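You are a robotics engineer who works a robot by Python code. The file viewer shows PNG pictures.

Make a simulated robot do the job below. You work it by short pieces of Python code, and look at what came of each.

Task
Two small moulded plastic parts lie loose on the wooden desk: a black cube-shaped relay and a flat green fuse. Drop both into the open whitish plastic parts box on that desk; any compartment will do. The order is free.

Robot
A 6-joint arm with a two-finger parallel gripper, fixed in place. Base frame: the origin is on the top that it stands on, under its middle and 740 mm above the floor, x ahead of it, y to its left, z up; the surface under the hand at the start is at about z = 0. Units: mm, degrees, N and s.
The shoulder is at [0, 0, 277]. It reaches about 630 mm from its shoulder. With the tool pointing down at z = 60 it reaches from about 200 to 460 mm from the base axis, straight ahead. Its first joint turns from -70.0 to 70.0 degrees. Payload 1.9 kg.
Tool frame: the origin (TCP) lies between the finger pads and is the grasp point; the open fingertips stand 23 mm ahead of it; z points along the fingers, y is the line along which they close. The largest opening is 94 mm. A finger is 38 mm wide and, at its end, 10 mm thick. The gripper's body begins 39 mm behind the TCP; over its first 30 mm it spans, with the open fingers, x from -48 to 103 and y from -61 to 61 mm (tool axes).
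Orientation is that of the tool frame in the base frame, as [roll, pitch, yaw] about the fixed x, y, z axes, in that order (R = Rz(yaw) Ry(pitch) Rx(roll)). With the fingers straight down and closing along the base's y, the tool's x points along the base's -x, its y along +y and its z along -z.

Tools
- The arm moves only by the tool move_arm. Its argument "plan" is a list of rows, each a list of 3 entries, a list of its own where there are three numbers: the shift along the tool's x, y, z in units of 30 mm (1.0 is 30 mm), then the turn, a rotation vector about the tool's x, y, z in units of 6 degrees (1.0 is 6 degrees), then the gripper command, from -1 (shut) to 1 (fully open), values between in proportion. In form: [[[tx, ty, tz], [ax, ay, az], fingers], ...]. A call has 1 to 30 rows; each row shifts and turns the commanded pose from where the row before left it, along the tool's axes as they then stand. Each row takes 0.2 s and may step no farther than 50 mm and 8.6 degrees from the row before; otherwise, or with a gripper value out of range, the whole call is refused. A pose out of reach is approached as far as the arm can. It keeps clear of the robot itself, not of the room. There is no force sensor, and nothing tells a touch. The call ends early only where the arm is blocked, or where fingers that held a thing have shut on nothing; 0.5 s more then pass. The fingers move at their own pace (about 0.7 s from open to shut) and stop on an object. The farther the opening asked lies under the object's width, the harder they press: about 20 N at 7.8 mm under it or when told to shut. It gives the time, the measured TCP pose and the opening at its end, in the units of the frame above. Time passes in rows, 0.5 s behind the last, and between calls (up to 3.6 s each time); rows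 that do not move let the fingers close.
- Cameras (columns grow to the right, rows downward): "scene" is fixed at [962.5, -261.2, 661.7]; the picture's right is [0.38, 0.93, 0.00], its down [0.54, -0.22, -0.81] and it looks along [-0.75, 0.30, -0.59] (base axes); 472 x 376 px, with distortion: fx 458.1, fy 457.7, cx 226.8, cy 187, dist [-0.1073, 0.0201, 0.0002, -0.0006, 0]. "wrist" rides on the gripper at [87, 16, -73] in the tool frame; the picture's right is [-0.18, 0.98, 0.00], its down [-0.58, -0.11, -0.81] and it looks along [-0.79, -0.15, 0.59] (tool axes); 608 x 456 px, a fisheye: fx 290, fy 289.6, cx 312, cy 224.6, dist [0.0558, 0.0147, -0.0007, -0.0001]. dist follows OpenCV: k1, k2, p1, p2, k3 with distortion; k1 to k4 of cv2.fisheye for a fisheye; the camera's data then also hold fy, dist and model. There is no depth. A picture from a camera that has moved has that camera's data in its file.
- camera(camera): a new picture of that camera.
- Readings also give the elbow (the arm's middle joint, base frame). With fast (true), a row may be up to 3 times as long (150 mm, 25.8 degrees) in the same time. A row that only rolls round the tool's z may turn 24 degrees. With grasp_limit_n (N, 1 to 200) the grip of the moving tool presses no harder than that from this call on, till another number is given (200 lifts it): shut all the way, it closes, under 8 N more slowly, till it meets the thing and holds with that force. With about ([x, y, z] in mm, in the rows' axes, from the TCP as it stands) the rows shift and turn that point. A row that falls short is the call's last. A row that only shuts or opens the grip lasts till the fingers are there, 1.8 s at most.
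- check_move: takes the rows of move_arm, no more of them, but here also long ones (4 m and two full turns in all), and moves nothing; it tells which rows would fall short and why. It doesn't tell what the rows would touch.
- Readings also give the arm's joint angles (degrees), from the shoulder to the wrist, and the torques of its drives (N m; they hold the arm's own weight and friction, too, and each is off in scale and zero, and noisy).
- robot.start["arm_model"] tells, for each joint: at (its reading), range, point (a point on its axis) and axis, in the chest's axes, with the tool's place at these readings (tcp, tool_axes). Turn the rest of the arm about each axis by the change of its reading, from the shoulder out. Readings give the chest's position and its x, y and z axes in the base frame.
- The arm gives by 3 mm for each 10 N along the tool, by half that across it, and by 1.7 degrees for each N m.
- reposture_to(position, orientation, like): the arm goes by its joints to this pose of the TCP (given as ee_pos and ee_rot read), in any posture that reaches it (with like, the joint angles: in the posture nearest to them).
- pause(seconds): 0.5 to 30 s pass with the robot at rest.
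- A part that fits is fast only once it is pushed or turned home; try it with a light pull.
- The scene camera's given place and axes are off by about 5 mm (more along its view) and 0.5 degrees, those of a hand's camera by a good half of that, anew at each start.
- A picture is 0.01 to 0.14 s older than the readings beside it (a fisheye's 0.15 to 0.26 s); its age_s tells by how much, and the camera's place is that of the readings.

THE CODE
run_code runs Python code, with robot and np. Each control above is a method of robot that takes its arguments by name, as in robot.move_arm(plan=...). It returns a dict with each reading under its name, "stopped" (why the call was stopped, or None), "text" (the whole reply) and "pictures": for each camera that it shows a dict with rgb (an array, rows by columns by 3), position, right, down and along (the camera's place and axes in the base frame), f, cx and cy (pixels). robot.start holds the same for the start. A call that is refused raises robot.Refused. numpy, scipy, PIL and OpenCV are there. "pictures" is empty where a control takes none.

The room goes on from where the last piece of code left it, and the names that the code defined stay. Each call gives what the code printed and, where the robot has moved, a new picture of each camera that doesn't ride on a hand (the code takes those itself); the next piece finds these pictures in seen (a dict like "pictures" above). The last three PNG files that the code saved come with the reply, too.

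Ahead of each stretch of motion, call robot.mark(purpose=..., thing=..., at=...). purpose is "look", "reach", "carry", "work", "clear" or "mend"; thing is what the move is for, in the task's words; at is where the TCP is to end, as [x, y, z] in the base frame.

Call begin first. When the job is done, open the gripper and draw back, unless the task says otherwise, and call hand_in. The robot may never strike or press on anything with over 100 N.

Request:
begin()

```text
The code runs in /workdir/runs/start0.
time: 0.0
ee_pos: [196.9, -260.0, 352.9]
ee_rot: [-180.0, 0.1, 179.8]
gripper_width: 94.1
joint angles: [52.8, 23.0, 0.0, 69.8, -33.3, 105.5, -86.0]
joint torques: [0.47, -5.41, -0.58, -3.12, 0.01, 0.05, -0.05]
elbow: [73.9, -97.2, 505.0]
chest position: [0.1, -1.3, 277.5]
chest axes: [[1.0, -0.0002, 0.0], [0.0002, 1.0, 0.0], [0.0, 0.0, 1.0]]
at 0 s; pictures: scene
```

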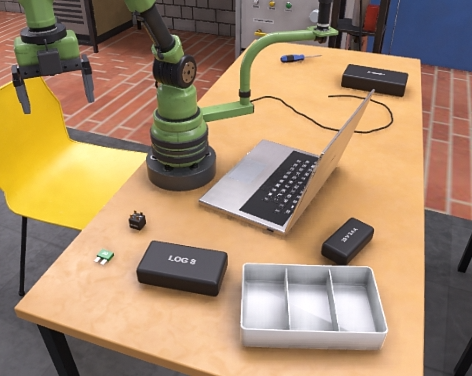

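```python
import cv2, json
from PIL import Image
print({k:v for k,v in robot.start.items() if k not in('pictures',)})
s=robot.camera(camera='scene'); w=robot.camera(camera='wrist')
print(s['text']);print(w['text'])
S=s['pictures']['scene'];W=w['pictures']['wrist']
print({k:v for k,v in S.items() if k!='rgb'});print({k:v for k,v in W.items() if k!='rgb'})
Image.fromarray(S['rgb']).resize((472*3,376*3),Image.BICUBIC).save('s.png')
Image.fromarray(W['rgb']).resize((608*2,456*2),Image.BICUBIC).save('w.png')
Image.fromarray(S['rgb'][195:285,80:170]).resize((900,900),Image.BICUBIC).save('sc.png')
```

```text
{'stopped': None, 'text': 'time: 0.0\nee_pos: [196.9, -260.0, 352.9]\nee_rot: [-180.0, 0.1, 179.8]\ngripper_width: 94.1\njoint angles: [52.8, 23.0, 0.0, 69.8, -33.3, 105.5, -86.0]\njoint torques: [0.47, -5.41, -0.58, -3.12, 0.01, 0.05, -0.05]\nelbow: [73.9, -97.2, 505.0]\nchest position: [0.1, -1.3, 277.5]\nchest axes: [[1.0, -0.0002, 0.0], [0.0002, 1.0, 0.0], [0.0, 0.0, 1.0]]', 'time': 0.0, 'ee_pos': [196.9, -260.0, 352.9], 'ee_rot': [-180.0, 0.1, 179.8], 'gripper_width': 94.1, 'joint angles': [52.8, 23.0, 0.0, 69.8, -33.3, 105.5, -86.0], 'joint torques': [0.47, -5.41, -0.58, -3.12, 0.01, 0.05, -0.05], 'elbow': [73.9, -97.2, 505.0], 'chest position': [0.1, -1.3, 277.5], 'chest axes': [[1.0, -0.0002, 0.0], [0.0002, 1.0, 0.0], [0.0, 0.0, 1.0]], 'arm_model': {'at': [52.78, 23.0, 0.0, 69.75, -33.29, 105.54, -86.03], 'range': [[-68.0, 68.0], [-84.0, 118.0], [0.0, 0.0], [2.0, 147.0], [-164.0, 164.0], [-164.0, 164.0], [-172.0, 172.0]], 'point': [[0.0, 0.0, -107.0], [0.0, 0.0, 0.0], [18.3, -24.0, 71.2], [74.4, -98.0, 227.6], [114.3, -150.5, 248.8], [197.4, -259.9, 242.2], [197.5, -259.9, 182.2]], 'axis': [[0.0, 0.0, -1.0], [0.7963, 0.6049, 0.0], [0.0, 0.0, 0.0], [0.7963, 0.6049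, 0.0], [0.6042, -0.7954, -0.0481], [0.8647, 0.0582, -0.4988], [0.0016, -0.0002, -1.0]], 'slides': [False, False, False, False, False, False, False], 'tcp': [197.7, -260.0, 75.2], 'tool_axes': [[-1.0, 0.0019, -0.0016], [0.0019, 1.0, -0.0002], [0.0016, -0.0002, -1.0]]}}
taken
taken
{'position': array([ 962.5, -261.2,  661.7]), 'right': array([0.3756, 0.9268, 0.    ]), 'down': array([ 0.5449, -0.2208, -0.8089]), 'along': array([-0.7497,  0.3038, -0.5879]), 'f': 458.1, 'cx': 226.8, 'cy': 187.0, 'fy': 457.7, 'dist': array([-0.1073,  0.0201,  0.0002, -0.0006,  0.    ]), 'model': 'radial', 'age_s': 0.065}
{'position': array([ 111.4, -243.5,  425.1]), 'right': array([ 1.854e-01,  9.826e-01, -1.000e-04]), 'down': array([ 0.5809, -0.1096,  0.8065]), 'along': array([ 0.7925, -0.1497, -0.5911]), 'f': 290.0, 'cx': 312.0, 'cy': 224.6, 'fy': 289.6, 'dist': array([ 0.0558,  0.0147, -0.0007, -0.0001]), 'model': 'fisheye', 'age_s': 0.224}
at 0 s; pictures: s.png, w.png, sc.png
```

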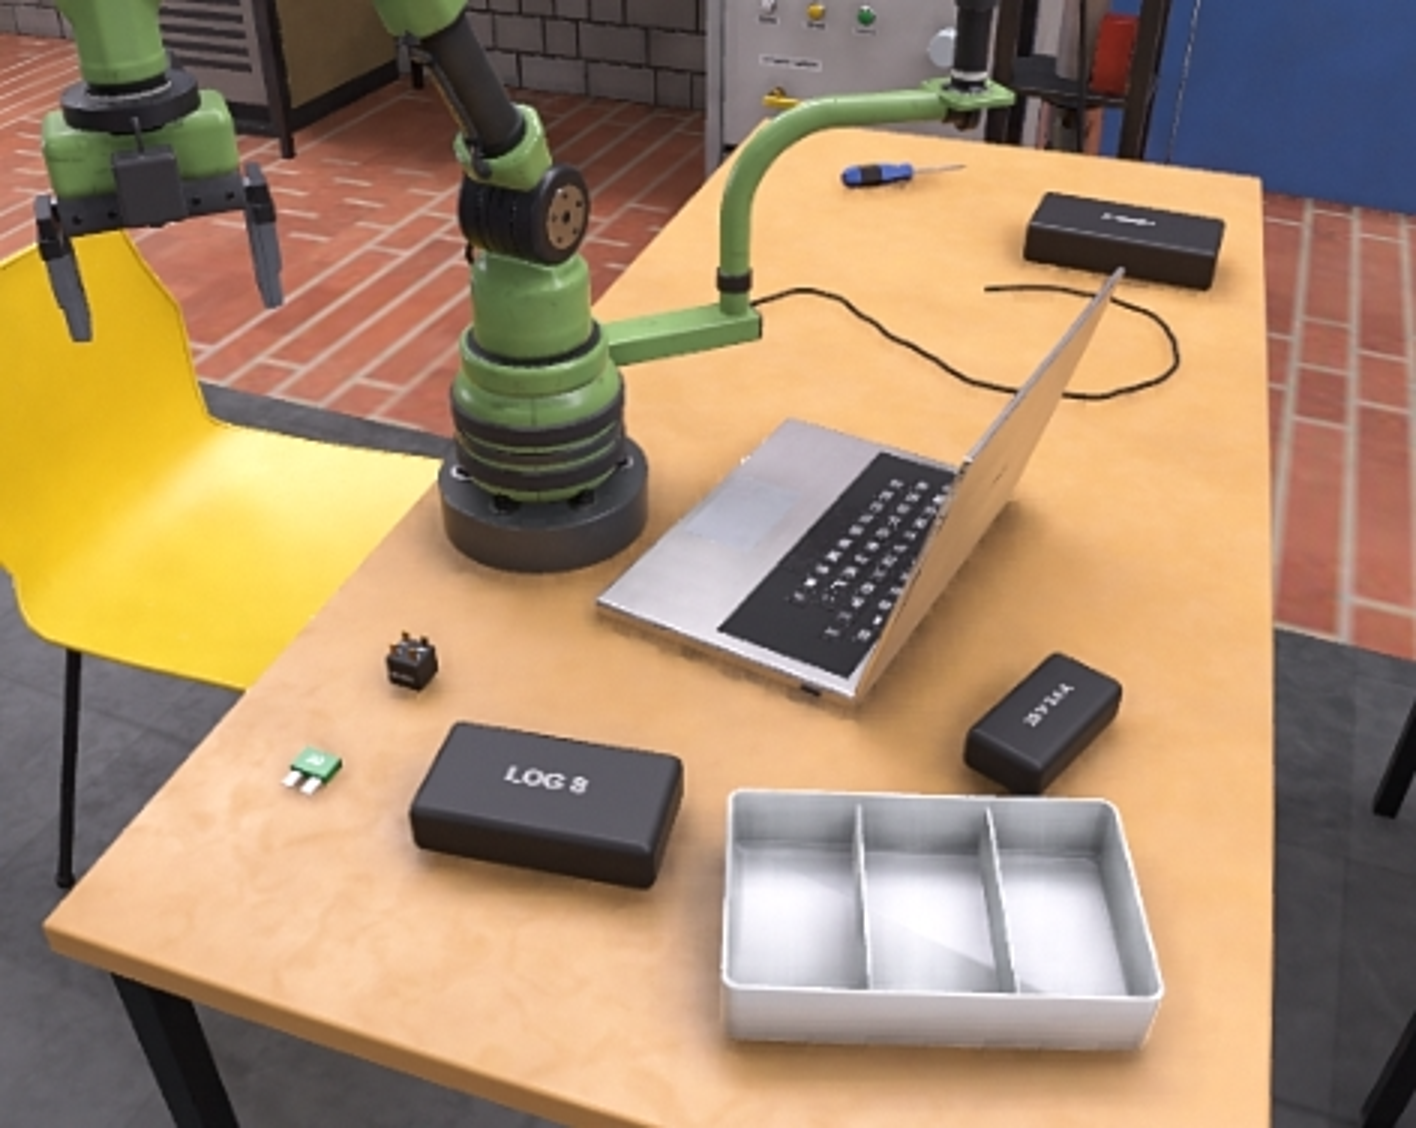

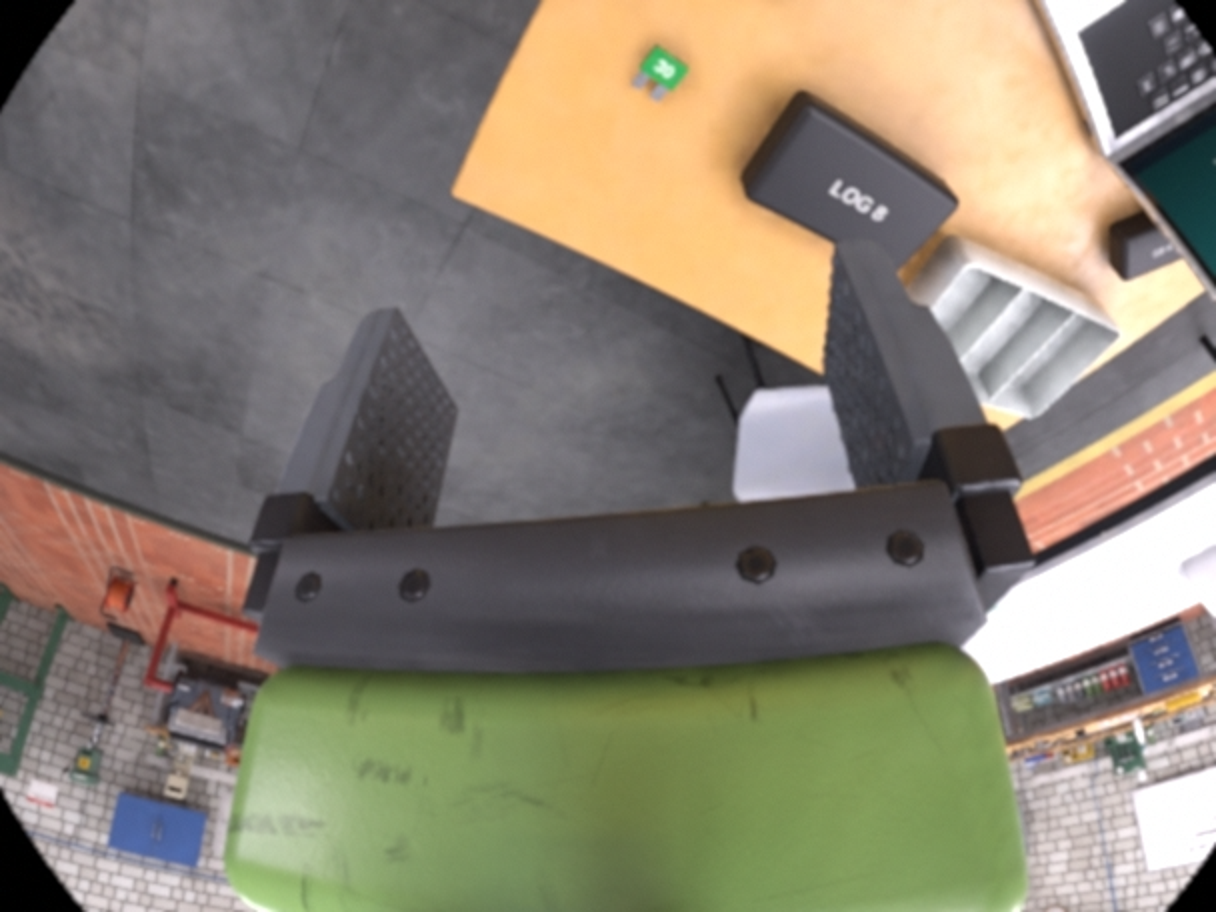

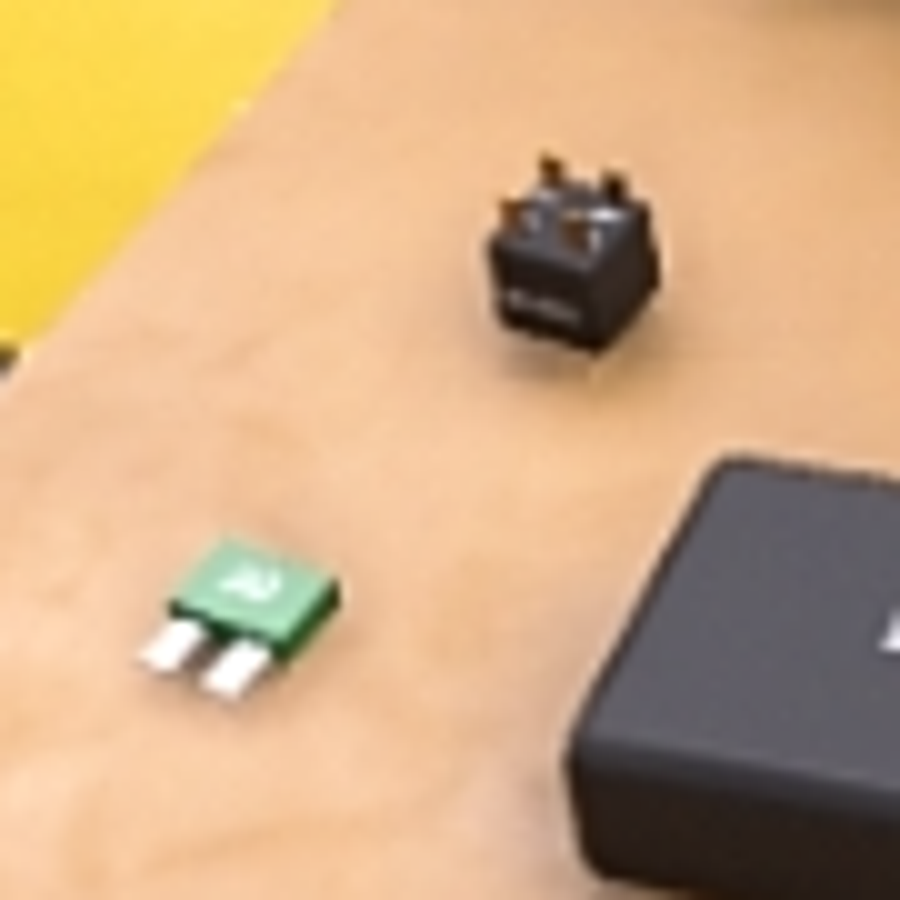

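```python
from scipy.spatial.transform import Rotation as Ro
def K(c): return np.array([[c['f'],0,c['cx']],[0,c['fy'],c['cy']],[0,0,1.]])
def Rc(c): return np.array([c['right'],c['down'],c['along']]).T
def ray(c,u,v):
    p=np.array([[[u,v]]],float)
    if c['model']=='fisheye': n=cv2.fisheye.undistortPoints(p,K(c),np.array(c['dist'],float))
    else: n=cv2.undistortPoints(p,K(c),np.array(c['dist'],float))
    d=Rc(c)@np.array([*n.ravel(),1]); return d/np.linalg.norm(d)
def onz(c,u,v,z):
    d=ray(c,u,v); p=np.array(c['position']); return p+d*(z-p[2])/d[2]
def proj(c,P):
    P=np.atleast_2d(P).astype(float); q=(P-c['position'])@Rc(c)
    if c['model']=='fisheye':
        r=np.hypot(q[:,0],q[:,1]); th=np.arctan2(r,q[:,2]); k=c['dist']
        td=th*(1+k[0]*th**2+k[1]*th**4+k[2]*th**6+k[3]*th**8)
        return np.c_[c['cx']+c['f']*td*q[:,0]/r, c['cy']+c['fy']*td*q[:,1]/r]
    return cv2.projectPoints(q,np.zeros(3),np.zeros(3),K(c),np.array(c['dist'],float))[0].reshape(-1,2)
def tri(obs):
    A=np.zeros((3,3));b=np.zeros(3)
    for c,u,v in obs:
        d=ray(c,u,v);M=np.eye(3)-np.outer(d,d);A+=M;b+=M@c['position']
    P=np.linalg.solve(A,b)
    return P,[np.linalg.norm(np.cross(P-c['position'],ray(c,u,v))) for c,u,v in obs]
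np.set_printoptions(precision=1,suppress=True)
def cr(x,y): return (80+(x+.5)/10-.5,195+(y+.5)/10-.5)
def s3(x,y): return ((x+.5)/3-.5,(y+.5)/3-.5)
def w2(x,y): return ((x+.5)/2-.5,(y+.5)/2-.5)
print('fuse',tri([(S,*cr(250,583)),(W,*w2(665,69))]))
print('desk corner',tri([(S,*s3(46,922)),(W,*w2(453,193))]))
print('LOG',tri([(S,*s3(546,778)),(W,*w2(858,200))]))
for p in [(228,537),(335,573),(283,640),(170,603)]: print('fuse top',onz(S,*cr(*p),8))
for p in [(500,325),(595,353),(660,285)]: print('relay bottom',onz(S,*cr(*p),0))
for p in [(487,243),(590,272),(650,205)]: print('relay top',onz(S,*cr(*p),26))
for p in [(728,1040),(1148,1050)]: print('box bottom',onz(S,*s3(*p),0))
for z in (45,55):
  for p in [(730,790),(1115,800),(1165,998),(722,988),(860,803),(868,990),(990,808),(1018,993)]: print('box top',onz(S,*s3(*p),z))
for p in [(455,720),(686,757),(655,850),(410,810)]: print('log top',onz(S,*s3(*p),35))
for p in [(598,605),(855,705),(790,422)]: print('laptop',onz(S,*s3(*p),10))
Image.fromarray(W['rgb'][5:65,300:360]).resize((900,900),Image.BICUBIC).save('wc.png')
Image.fromarray(S['rgb'][250:360,230:400]).resize((170*7,110*7),Image.BICUBIC).save('sb.png')
```

```text
fuse (array([ 243. , -240.3,    4.1]), [np.float64(0.35411282519986875), np.float64(0.3541128251998915)])
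desk corner (array([ 312.5, -425.7,   -8.9]), [np.float64(0.4834819835552593), np.float64(0.48348198355518557)])
LOG (array([ 350., -107.,   36.]), [np.float64(0.8190573019817782), np.float64(0.8190573019818175)])
fuse top [ 232.  -242.6    8. ]
fuse top [ 250.8 -223.8    8. ]
fuse top [ 266.2 -237.4    8. ]
fuse top [ 247.1 -257.1    8. ]
relay bottom [ 177.4 -174.3    0. ]
relay bottom [ 194.4 -156.9    0. ]
relay bottom [ 177.3 -138.     0. ]
relay top [ 180.5 -174.4   26. ]
relay top [ 198.4 -155.8   26. ]
relay top [ 181.  -138.3   26. ]
box bottom [549.8 -65.8   0. ]
box bottom [647.9 148.3   0. ]
box top [411.5  -5.2  45. ]
box top [511.7 213.2  45. ]
box top [646.  149.2  45. ]
box top [546.5 -69.   45. ]
box top [452.3  64.6  45. ]
box top [577.8   3.3  45. ]
box top [487.  136.9  45. ]
box top [611.2  77.2  45. ]
box top [420.5  -9.4  55. ]
box top [519.1 205.6  55. ]
box top [651.1 142.5  55. ]
box top [553.2 -72.1  55. ]
box top [460.5  59.3  55. ]
box top [584.  -1.  55.]
box top [494.7 130.5  55. ]
box top [616.9  71.7  55. ]
log top [ 273.7 -146.2   35. ]
log top [364.4 -15.6  35. ]
log top [431.9 -63.3  35. ]
log top [ 344.2 -193.6   35. ]
laptop [159.7  -5.5  10. ]
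laptop [337.2 124.7  10. ]
laptop [-37.9 254.4  10. ]
at 0 s; pictures: wc.png, sb.png
```

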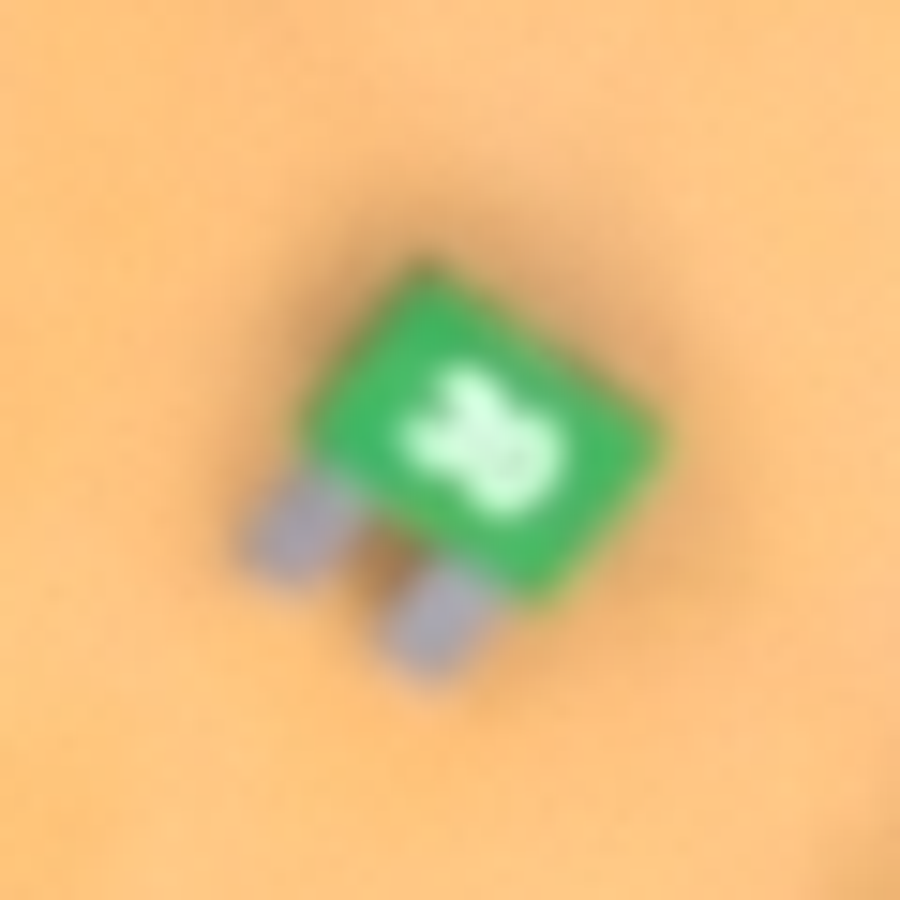

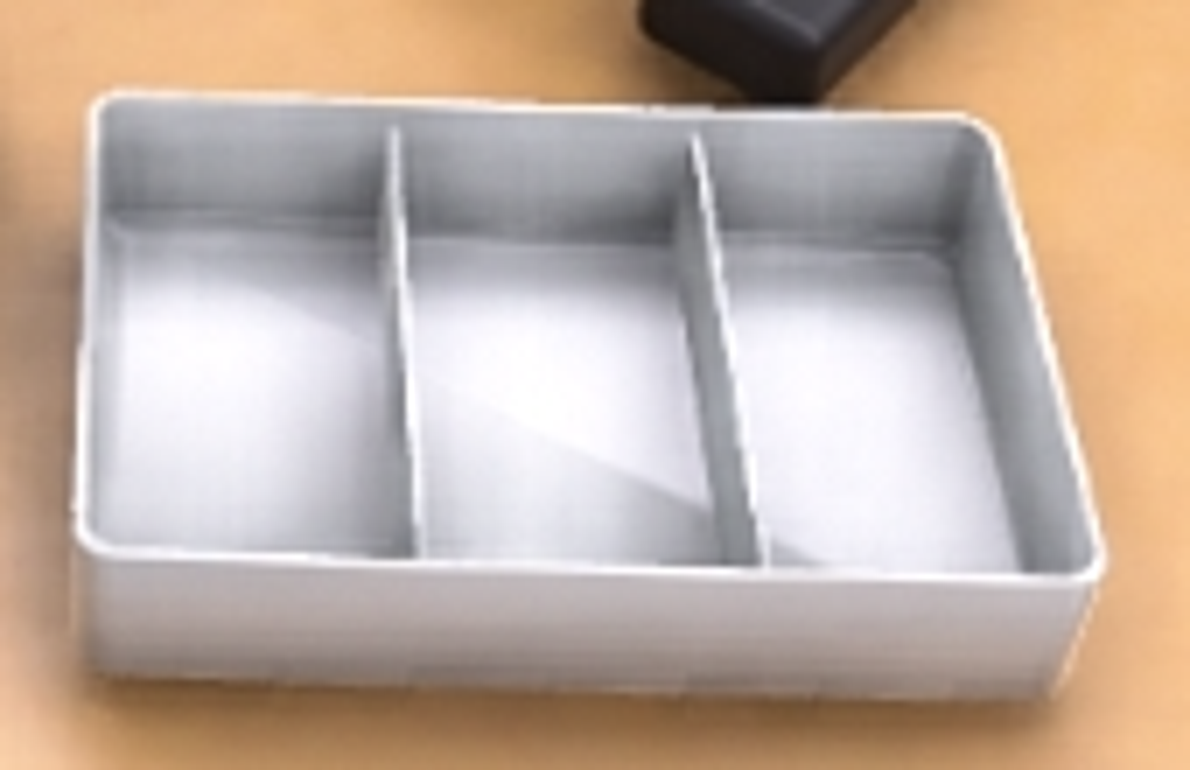

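```python
from scipy.spatial.transform import Slerp
def wc(x,y): return (300+(x+.5)/15-.5,5+(y+.5)/15-.5)
for p in [(425,255),(672,432),(545,612),(298,435)]: print('fuse top',onz(W,*wc(*p),8))
print('screen top corner?',[onz(S,*s3(965,462),z) for z in (180,200,220)])
Rdown=Ro.from_matrix(np.diag([-1.,1,-1]))
def ori(yaw,lean=0):
    # yaw about base z; lean tips the fingers outward (away from the camera's side)
    return Ro.from_euler('z',yaw,degrees=True)*Ro.from_euler('y',-lean,degrees=True)*Rdown
def pose(r): return np.array(r['ee_pos'],float),Ro.from_euler('xyz',r['ee_rot'],degrees=True)
def g(w): return float(np.clip(w/94*2-1,-1,1))
def rows_from(p,R,poses):
    rows=[]
    for q,Q,f in poses:
        t=R.inv().apply(q-p)/30; a=(R.inv()*Q).as_rotvec(degrees=True)/6
        rows.append([[float(x) for x in t],[float(x) for x in a],float(f)]); p,R=q,Q
    return rows
def ease(s): return s*s*(3-2*s)
def line(p,R,q,Q,n,f0,f1):
    sl=Slerp([0,1],Ro.concatenate([R,Q])); q=np.array(q,float)
    return [(p+(q-p)*ease(i/n),sl(ease(i/n)),f0+(f1-f0)*i/n) for i in range(1,n+1)]
def show(r): print(r['text'],'\nstopped:',r['stopped'])
p0,R0=pose(robot.start)
seq=[(np.array([244,-240,95.]),ori(-45),0),(np.array([244,-240,25.]),ori(-45),0),(np.array([250,-235,120.]),ori(-45),0)]
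for lean in (0,10,15,20):
    for tgt in ([485,4],[495,0]):
        sq=seq+[(np.array([*tgt,115.]),ori(-25,lean),0),(np.array([*tgt,50.]),ori(-25,lean),0)]
        print(lean,tgt,robot.check_move(plan=rows_from(p0,R0,sq))['text'])
print(robot.check_move(plan=rows_from(p0,R0,[(np.array([180,-156,110.]),ori(-45),0),(np.array([180,-156,27.]),ori(-45),0)]))['text'])
```

```text
fuse top [ 222.8 -243.     8. ]
fuse top [ 243.  -223.4    8. ]
fuse top [ 258.8 -237.4    8. ]
fuse top [ 237.8 -257.1    8. ]
screen top corner? [array([314.1, 205.6, 180. ]), array([341. , 186.2, 200. ]), array([367.9, 166.8, 220. ])]
0 [485, 4] would fall short: row 4, 5 (row 4: the arm is stretched; short by 32.0 mm and 2.0 degrees; no clear posture reaches the last pose from here; it does with the tool turned by [10.0, -28.0, 0.0] degrees about the base axes)
0 [495, 0] would fall short: row 4, 5 (row 4: the arm is stretched; short by 47.0 mm and 3.0 degrees; no clear posture reaches the last pose from here; it does with the tool turned by [10.0, -28.0, 0.0] degrees about the base axes)
10 [485, 4] every row is in reach
10 [495, 0] would fall short: row 4, 5 (row 4: the arm is stretched; short by 10.0 mm and 1.0 degrees; no clear posture reaches the last pose from here; it does with the tool turned by [10.0, -28.0, 4.0] degrees about the base axes)
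15 [485, 4] every row is in reach
15 [495, 0] every row is in reach
20 [485, 4] every row is in reach
20 [495, 0] every row is in reach
every row is in reach
at 0 s; pictures: scene
```

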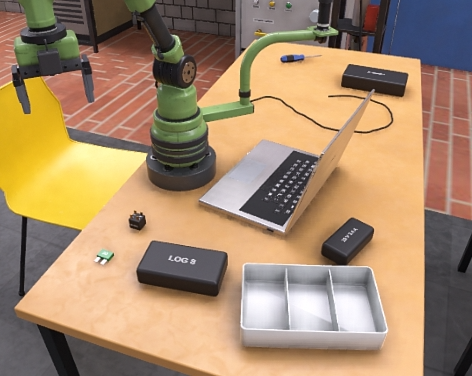

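```python
robot.mark(purpose='reach',thing='flat green fuse',at=[243,-240,25])
r=robot.move_arm(plan=rows_from(p0,R0,line(p0,R0,[243,-240,75],ori(-45),11,1,g(56))))
show(r)
print(r['pictures'].keys())
W1=robot.camera(camera='wrist')['pictures']['wrist'];S1=robot.camera(camera='scene')['pictures']['scene']
Image.fromarray(W1['rgb']).resize((608*2,456*2),Image.BICUBIC).save('w.png')
Image.fromarray(S1['rgb'][130:290,30:190]).resize((960,960),Image.BICUBIC).save('sc.png')
```

```text
time: 2.8
ee_pos: [243.5, -239.2, 75.5]
ee_rot: [179.9, 0.2, 135.1]
gripper_width: 56.1
joint angles: [44.5, 54.3, 0.0, 97.3, -8.1, 32.8, -8.2]
joint torques: [0.99, -6.94, -0.62, -1.64, 0.12, -0.04, -0.08]
elbow: [159.0, -155.6, 406.6]
joints allow a turn about the tool's z of: [180.0, -160.0]
chest position: [0.1, -1.3, 277.5]
chest axes: [[1.0, 0.0, 0.0], [0.0, 1.0, 0.0], [0.0, 0.0, 1.0]] 
stopped: None
dict_keys([])
at 3 s; pictures: scene, w.png, sc.png
```

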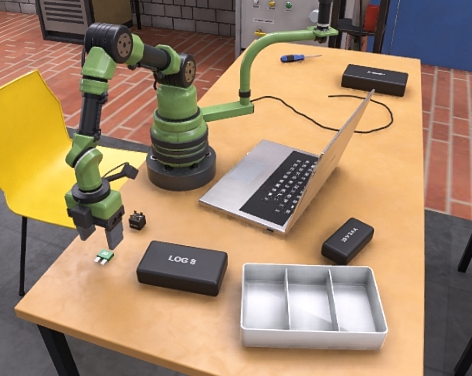

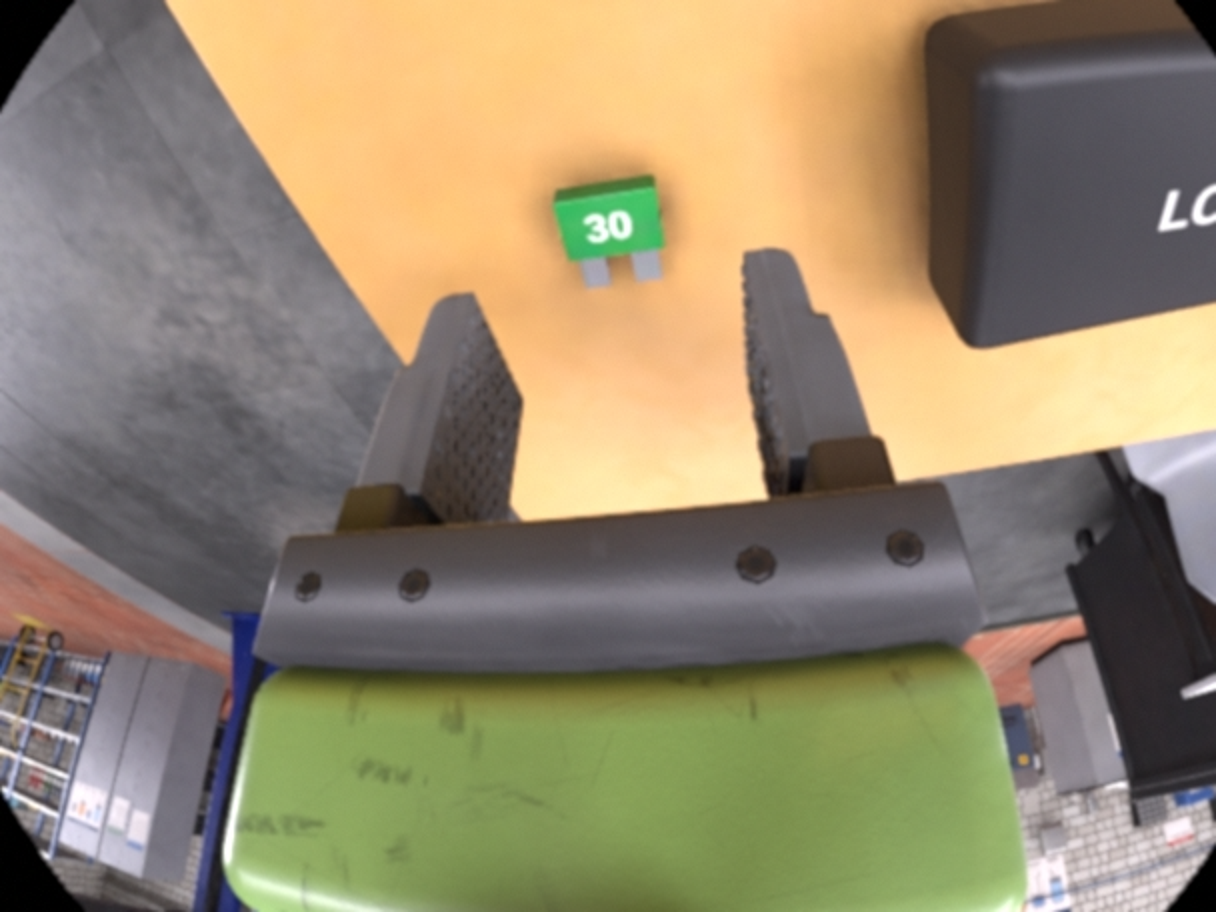

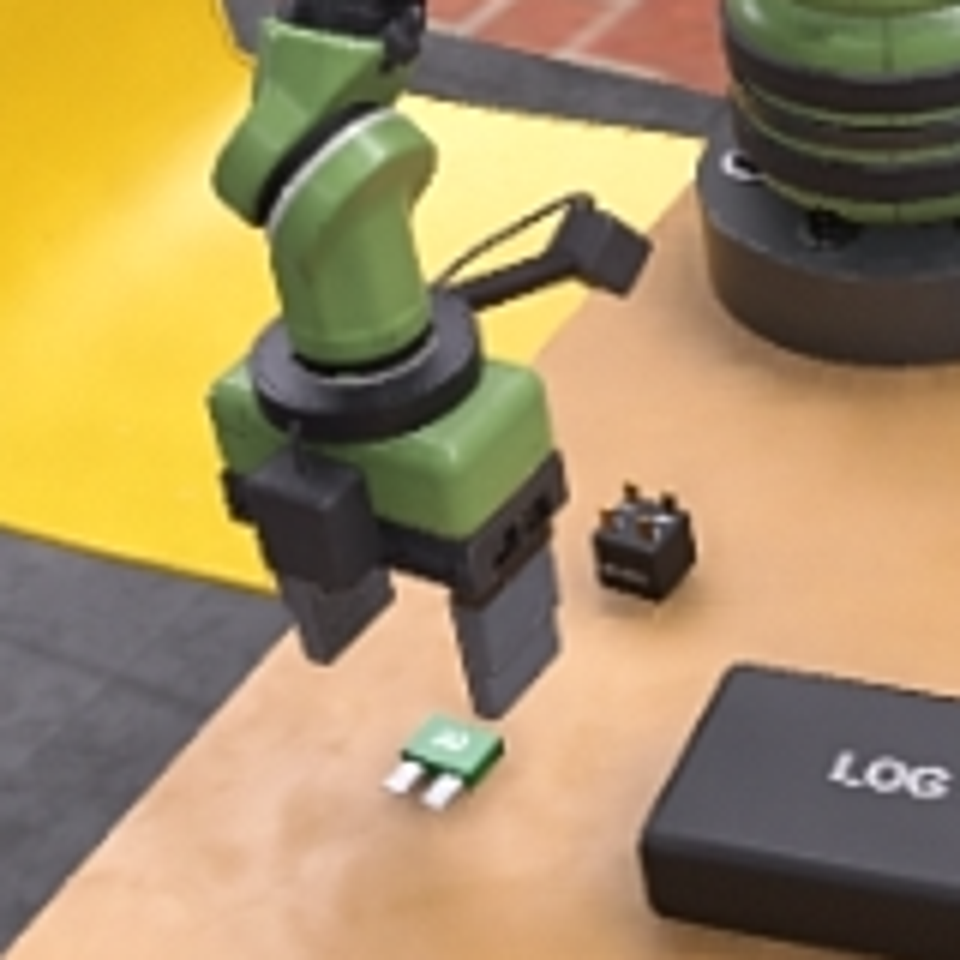

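```python
p1,R1=pose(r)
c1=[(556,203),(656,186),(664,246),(568,261)]; c0=[(425,262),(672,432),(545,612),(298,435)]; cs=[(228,537),(335,573),(283,640),(170,603)]
for a,b,c in zip(c1,c0,cs):
    print(onz(W1,*w2(*a),8.5), R1.inv().apply(onz(W1,*w2(*a),8.5)-p1), tri([(W1,*w2(*a)),(W,*wc(*b))])[0], tri([(W1,*w2(*a)),(S,*cr(*c))])[0])
print('bottom',onz(W1,*w2(557,190),0),onz(W1,*w2(654,174),0))
tips=np.array([p1+R1.apply([x,y,23]) for x in(19,-19) for y in(-28,28)])
print(proj(W1,tips)*2+.5)
print((proj(S1,tips)-[30,130]+.5)*6-.5)
```

```text
[ 223.7 -240.7    8.5] [ 13.3 -15.2  66.9] [ 224.6 -243.1    4. ] [ 225.2 -243.1    2.5]
[ 242.6 -221.7    8.5] [13.2 11.6 67. ] [ 244.  -223.2    4.8] [ 244.7 -223.8    2.6]
[ 255.8 -235.7    8.5] [-6. 11. 67.] [ 258.7 -237.5    5. ] [ 259.  -238.1    1.8]
[ 236.2 -255.4    8.5] [ -6.  -16.8  67. ] [ 237.7 -257.2    5.9] [ 238.7 -258.3    1.5]
bottom [ 223.6 -241.5    0. ] [ 242.9 -222.5    0. ]
[[472.7 296.9]
 [743.1 254.9]
 [527.4 410.7]
 [748.6 383.6]]
[[395.4 578.2]
 [533.2 621.5]
 [327.6 647. ]
 [467.8 693.2]]
at 3 s; pictures: none, as the robot has not moved
```

```python
robot.mark(purpose='reach',thing='flat green fuse',at=[242.3,-241,25])
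ps=line(p1,R1,[242.3,-241,25],ori(-44.5),5,g(56),g(56))
ps.append((ps[-1][0],ps[-1][1],-1))
r=robot.move_arm(plan=rows_from(p1,R1,ps))
show(r)
W2=robot.camera(camera='wrist')['pictures']['wrist'];S2=robot.camera(camera='scene')['pictures']['scene']
Image.fromarray(W2['rgb']).resize((608*2,456*2),Image.BICUBIC).save('w.png')
Image.fromarray(S2['rgb'][130:290,30:190]).resize((960,960),Image.BICUBIC).save('sc.png')
```

```text
time: 4.8
ee_pos: [241.6, -240.3, 23.5]
ee_rot: [-179.8, -0.4, 135.5]
gripper_width: 28.3
joint angles: [44.8, 64.1, 0.0, 93.1, -7.0, 26.7, -7.0]
joint torques: [0.47, -6.8, -0.59, -1.47, 0.01, 0.05, -0.09]
elbow: [174.4, -171.2, 366.5]
joints allow a turn about the tool's z of: [180.0, -160.0]
chest position: [0.1, -1.3, 277.5]
chest axes: [[1.0, 0.0, 0.0], [0.0, 1.0, 0.0], [0.0, 0.0, 1.0]] 
stopped: None
at 5 s; pictures: scene, w.png, sc.png
```

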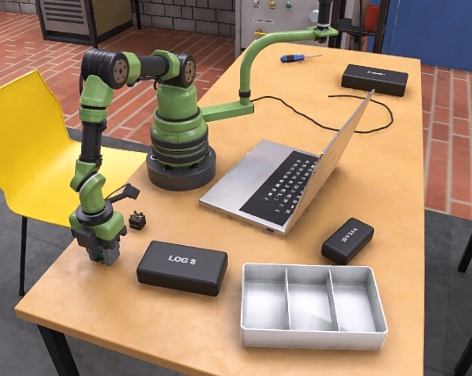

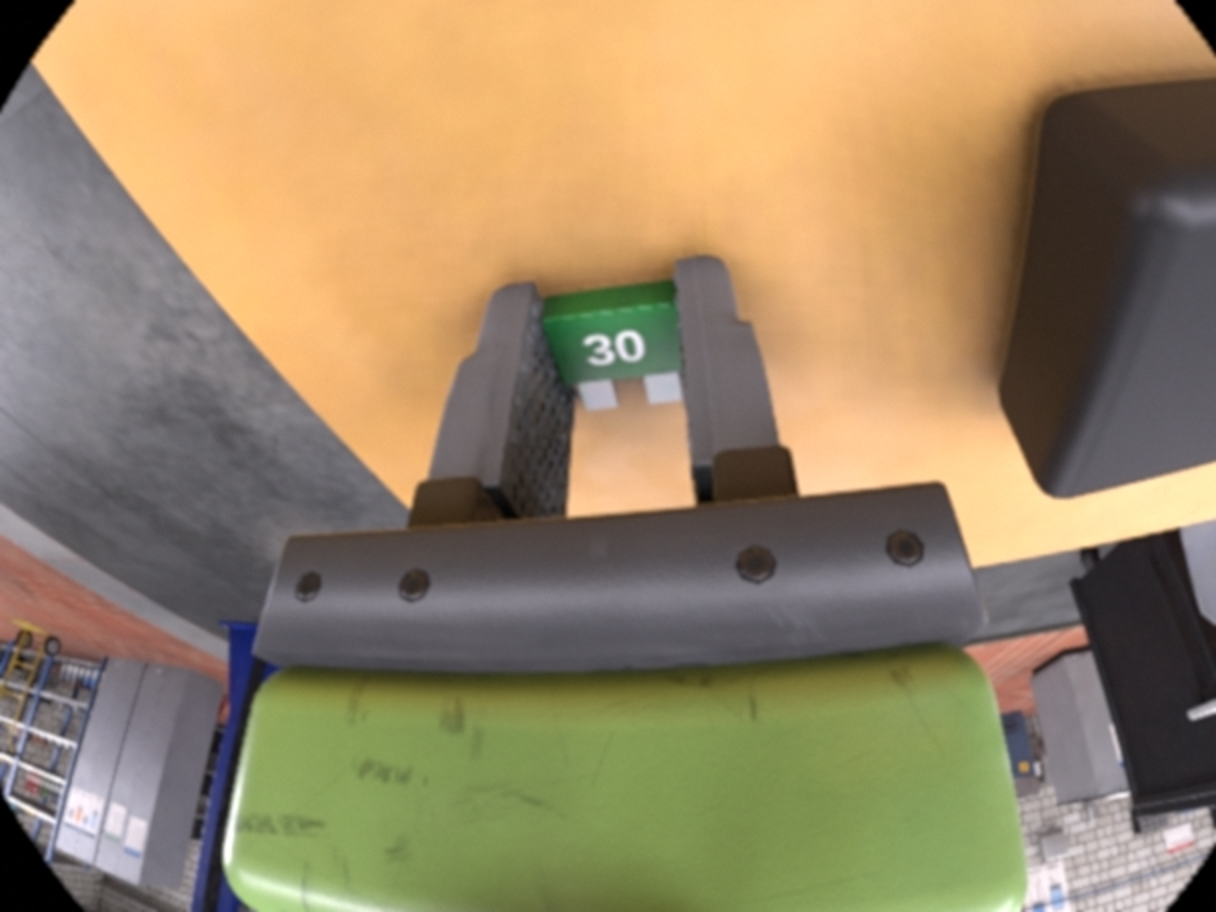

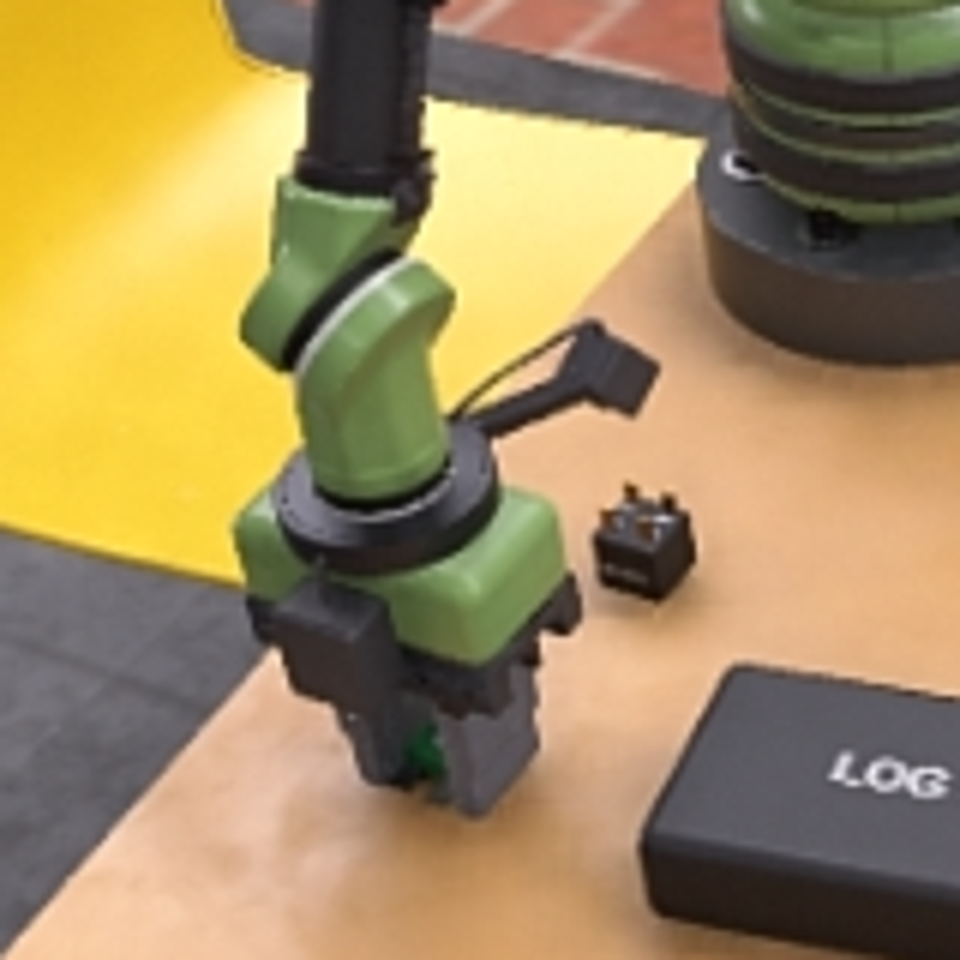

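```python
from math import comb
def bez(P,R,Q,n,f0,f1,rs=(0,1),fs=(0,1)):
    P=np.array(P,float);m=len(P)-1;t=np.linspace(0,1,400)
    C=sum(comb(m,i)*(t**i*(1-t)**(m-i))[:,None]*P[i] for i in range(m+1))
    L=np.r_[0,np.cumsum(np.linalg.norm(np.diff(C,axis=0),axis=1))];L/=L[-1]
    sl=Slerp([0,1],Ro.concatenate([R,Q]));out=[]
    for i in range(1,n+1):
        s=ease(i/n);q=np.array([np.interp(s,L,C[:,k]) for k in range(3)])
        a=np.clip((s-rs[0])/(rs[1]-rs[0]),0,1);b=np.clip((s-fs[0])/(fs[1]-fs[0]),0,1)
        out.append((q,sl(a),f0+(f1-f0)*b))
    return out
p,R=pose(r)
ps=bez([p,p+[0,0,125],[395,-95,150],[480,5,105]],R,ori(-25,15),14,-1,-1,rs=(0.08,1))
for q,_,_ in ps: print(q)
rows=rows_from(p,R,ps)
ck=robot.check_move(plan=rows)['text'];print(ck)
if 'every row' in ck:
    robot.mark(purpose='carry',thing='flat green fuse',at=[487,2,42])
    r=robot.move_arm(plan=rows);show(r)
    W3=robot.camera(camera='wrist')['pictures']['wrist'];S3=robot.camera(camera='scene')['pictures']['scene']
    Image.fromarray(W3['rgb']).resize((608*2,456*2),Image.BICUBIC).save('w.png')
    Image.fromarray(S3['rgb']).resize((472*3,376*3),Image.BICUBIC).save('s.png')
```

```text
[ 241.7 -240.2   29.3]
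[ 243.3 -238.6   45.5]
[ 249.9 -232.4   68.8]
[ 264.9 -218.    93. ]
[ 287.7 -195.8  112.2]
[ 315.4 -168.5  124.5]
[ 345.2 -138.8  130.6]
[ 375.1 -108.5  131.9]
[403.4 -79.2 129.4]
[428.8 -52.3 124.3]
[450.  -29.1 118. ]
[466.2 -11.  111.7]
[476.4   0.8 106.9]
[480.   5. 105.]
every row is in reach
time: 8.0
ee_pos: [479.2, 3.5, 105.9]
ee_rot: [-179.9, 15.1, 155.1]
gripper_width: 28.3
joint angles: [-2.9, 70.5, 0.0, 47.5, -24.6, 57.2, 17.8]
joint torques: [0.51, -8.39, -0.6, -3.25, -0.04, -0.21, -0.08]
elbow: [253.2, 14.4, 339.9]
joints allow a turn about the tool's z of: [150.0, -190.0]
chest position: [0.1, -1.3, 277.5]
chest axes: [[1.0, 0.0, 0.0], [0.0, 1.0, 0.0], [0.0, 0.0, 1.0]] 
stopped: None
at 8 s; pictures: scene, w.png, s.png
```

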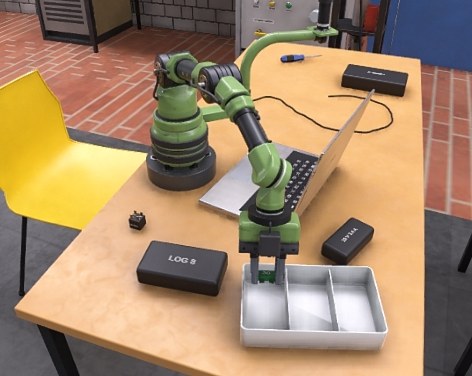

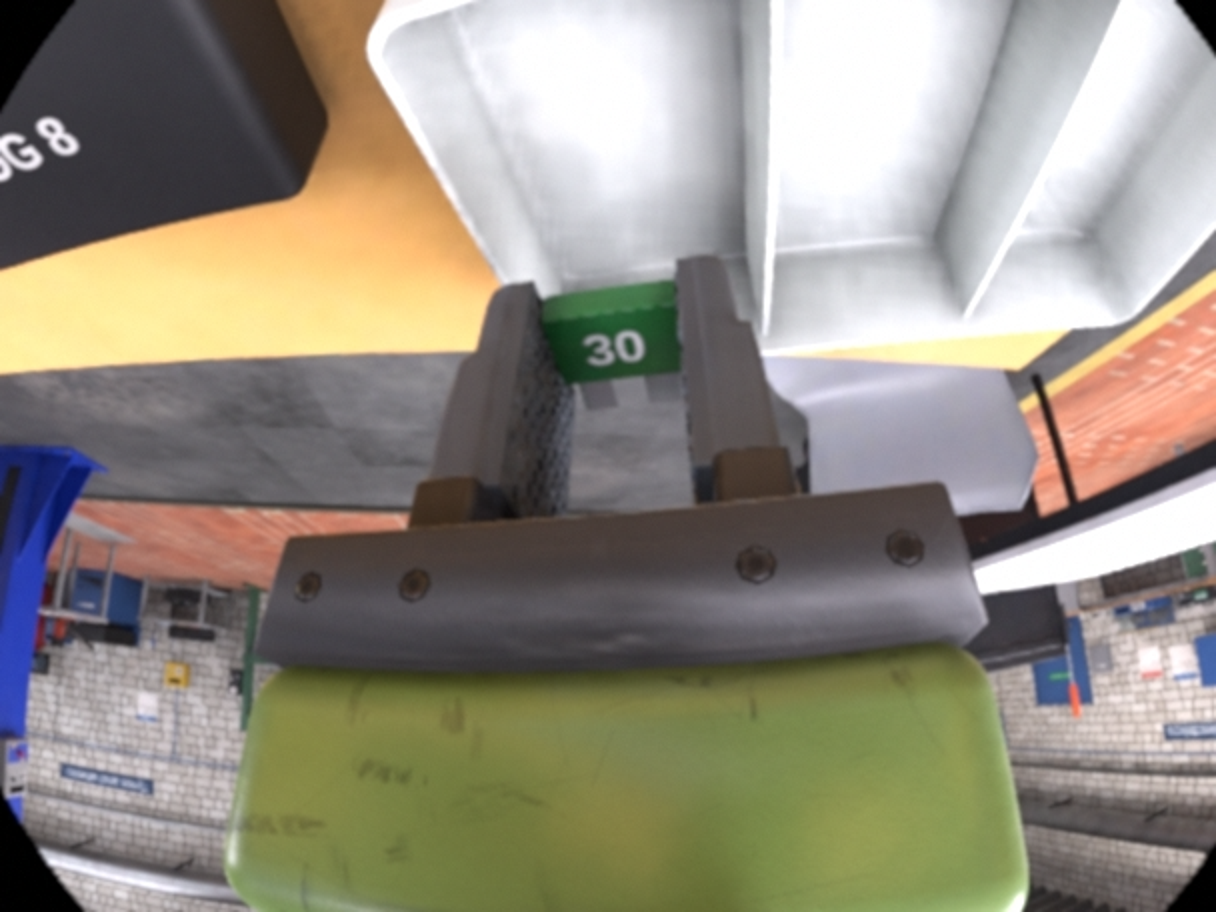

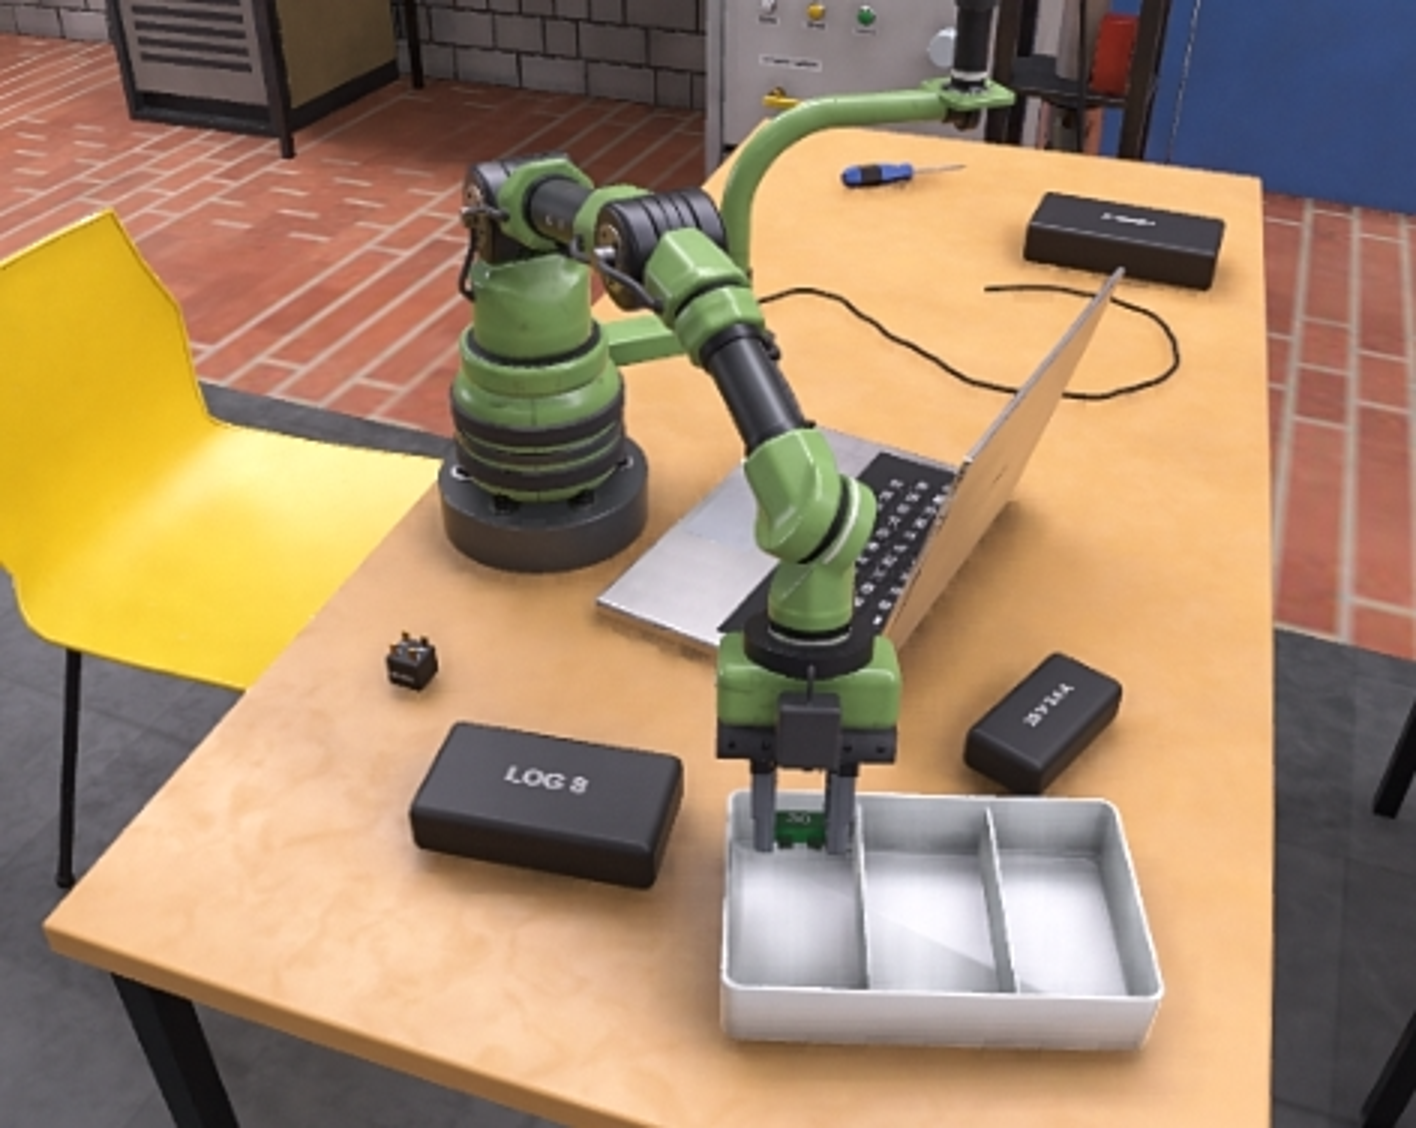

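```python
p,R=pose(r)
def sb(x,y): return (230+(x+.5)/7-.5,250+(y+.5)/7-.5)
print('corner',tri([(S,*sb(98,98)),(W3,*w2(376,42))]))
print('div1 far',tri([(S,*sb(421,558)),(W3,*w2(766,333))]))
print('div2 far',tri([(S,*sb(767,567)),(W3,*w2(968,315))]))
print('far corner',tri([(S,*sb(1097,572)),(W3,*w2(1125,322))]))
ex=np.array([np.cos(np.radians(-25)),np.sin(np.radians(-25)),0]);ey=np.array([-ex[1],ex[0],0])
for z in (45,50):
  for nm,pts in (('left',[(376,60),(440,170),(500,275)]),('div',[(777,10),(772,200),(766,333)]),('near',[(400,15),(440,3)]),('far',[(800,345),(960,335)])):
    print(z,nm,[np.array([(onz(W3,*w2(*a),z)-p)@ex,(onz(W3,*w2(*a),z)-p)@ey]) for a in pts])
  for nm,pts in (('left',[(94,130),(81,520)]),('div',[(393,128),(421,555)])):
    print(z,'scene',nm,[np.array([(onz(S,*sb(*a),z)-p)@ex,(onz(S,*sb(*a),z)-p)@ey]) for a in pts])
print((proj(S3,[p+R.apply([-19,y,23]) for y in (-24,-14,14,24)])+.5)*3-.5)
for d in (15,25,30):
    print(d,p+ex*d,robot.check_move(plan=rows_from(p,R,[(p+ex*d+[0,0,-64],R,-1)]))['text'])
```

```text
corner (array([414.5,  -4.4,  45.3]), [np.float64(1.0033869366794343), np.float64(1.003386936679572)])
div1 far (array([573.8,   7.5,  38.9]), [np.float64(0.23004012651231454), np.float64(0.23004012651225747)])
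div2 far (array([607.9,  80.6,  39.3]), [np.float64(0.0062830531528260194), np.float64(0.006283053152829033)])
far corner (array([643.3, 147.7,  45.3]), [np.float64(0.0015544887600687587), np.float64(0.0015544887600217661)])
45 left [array([-51.3, -35.5]), array([-19.5, -35.4]), array([ 22.6, -35.7])]
45 div [array([-44.1,  42.1]), array([ 8.8, 42. ]), array([74.2, 42.5])]
45 near [array([-58.7, -26.6]), array([-58.5, -18.6])]
45 far [array([85.2, 55.8]), array([ 89. , 120.8])]
45 scene left [array([-44.4, -36.2]), array([ 81.3, -36.2])]
45 scene div [array([-48.8,  42.8]), array([87.8, 42.7])]
50 left [array([-53.6, -33.1]), array([-23.3, -33. ]), array([ 16.8, -33.2])]
50 div [array([-46.8,  41. ]), array([ 3.7, 40.9]), array([66.1, 41.4])]
50 near [array([-60.7, -24.6]), array([-60.5, -16.9])]
50 far [array([76.5, 54. ]), array([ 80.2, 116. ])]
50 scene left [array([-39.6, -36.2]), array([ 85.1, -36.2])]
50 scene div [array([-44. ,  42.1]), array([91.5, 42.1])]
[[750.7 840.9]
 [768.7 841.6]
 [819.1 843.3]
 [837.1 843.9]]
15 [492.8  -2.8 105.9] every row is in reach
25 [501.9  -7.1 105.9] would fall short: row 1 (row 1: the arm is stretched; short by 13.0 mm and 0.0 degrees; no clear posture reaches the last pose from here; it does with the tool turned by [10.0, -28.0, 6.0] degrees about the base axes)
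30 [506.4  -9.2 105.9] would fall short: row 1 (row 1: the arm is stretched; short by 21.0 mm and 0.0 degrees; no clear posture reaches the last pose from here; it does with the tool turned by [10.0, -28.0, 6.0] degrees about the base axes)
at 8 s; pictures: scene
```

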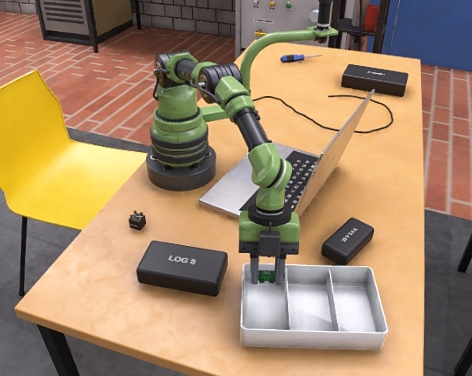

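```python
boxref=p+ey*4; boxref[2]=0
Rb=ori(-25,15)
q=boxref+ex*12+[0,0,40]
up=boxref+ex*(-5)+[0,0,100]
rows=rows_from(p,R,line(p,R,q,Rb,5,-1,-1))
ck=robot.check_move(plan=rows)['text'];print(q,ck)
if 'every row' in ck:
    robot.mark(purpose='carry',thing='flat green fuse',at=[float(x) for x in q])
    r=robot.move_arm(plan=rows);show(r)
    p,R=pose(r)
    if r['stopped'] is None and np.linalg.norm(p-q)<4:
        robot.mark(purpose='clear',thing='flat green fuse',at=[float(x) for x in up])
        r=robot.move_arm(plan=rows_from(p,R,[(p,R,g(39)),(p,R,g(39))]+line(p,R,up,Rb,4,g(39),g(39))));show(r)
    W4=robot.camera(camera='wrist')['pictures']['wrist'];S4=robot.camera(camera='scene')['pictures']['scene']
    Image.fromarray(W4['rgb']).resize((608*2,456*2),Image.BICUBIC).save('w.png')
    Image.fromarray(S4['rgb']).resize((472*3,376*3),Image.BICUBIC).save('s.png')
```

```text
[491.8   2.1  40. ] every row is in reach
time: 9.5
ee_pos: [492.5, 3.0, 40.0]
ee_rot: [180.0, 15.1, 155.1]
gripper_width: 28.3
joint angles: [-2.7, 89.1, 0.0, 23.7, -25.8, 63.3, 14.7]
joint torques: [0.55, -9.41, -0.57, -2.87, 0.02, -0.26, -0.02]
elbow: [258.0, 12.6, 258.9]
joints allow a turn about the tool's z of: [160.0, -180.0]
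chest position: [0.1, -1.3, 277.5]
chest axes: [[1.0, 0.0, 0.0], [0.0, 1.0, 0.0], [0.0, 0.0, 1.0]] 
stopped: None
time: 11.4
ee_pos: [476.5, 8.4, 99.8]
ee_rot: [180.0, 15.2, 155.1]
gripper_width: 39.2
joint angles: [-3.6, 70.4, 0.0, 49.4, -24.4, 55.1, 19.6]
joint torques: [0.31, -8.78, -0.58, -2.78, -0.14, -0.1, -0.1]
elbow: [250.9, 18.2, 339.4]
joints allow a turn about the tool's z of: [150.0, -190.0]
chest position: [0.1, -1.3, 277.5]
chest axes: [[1.0, 0.0, 0.0], [0.0, 1.0, 0.0], [0.0, 0.0, 1.0]] 
stopped: None
at 11 s; pictures: scene, w.png, s.png
```

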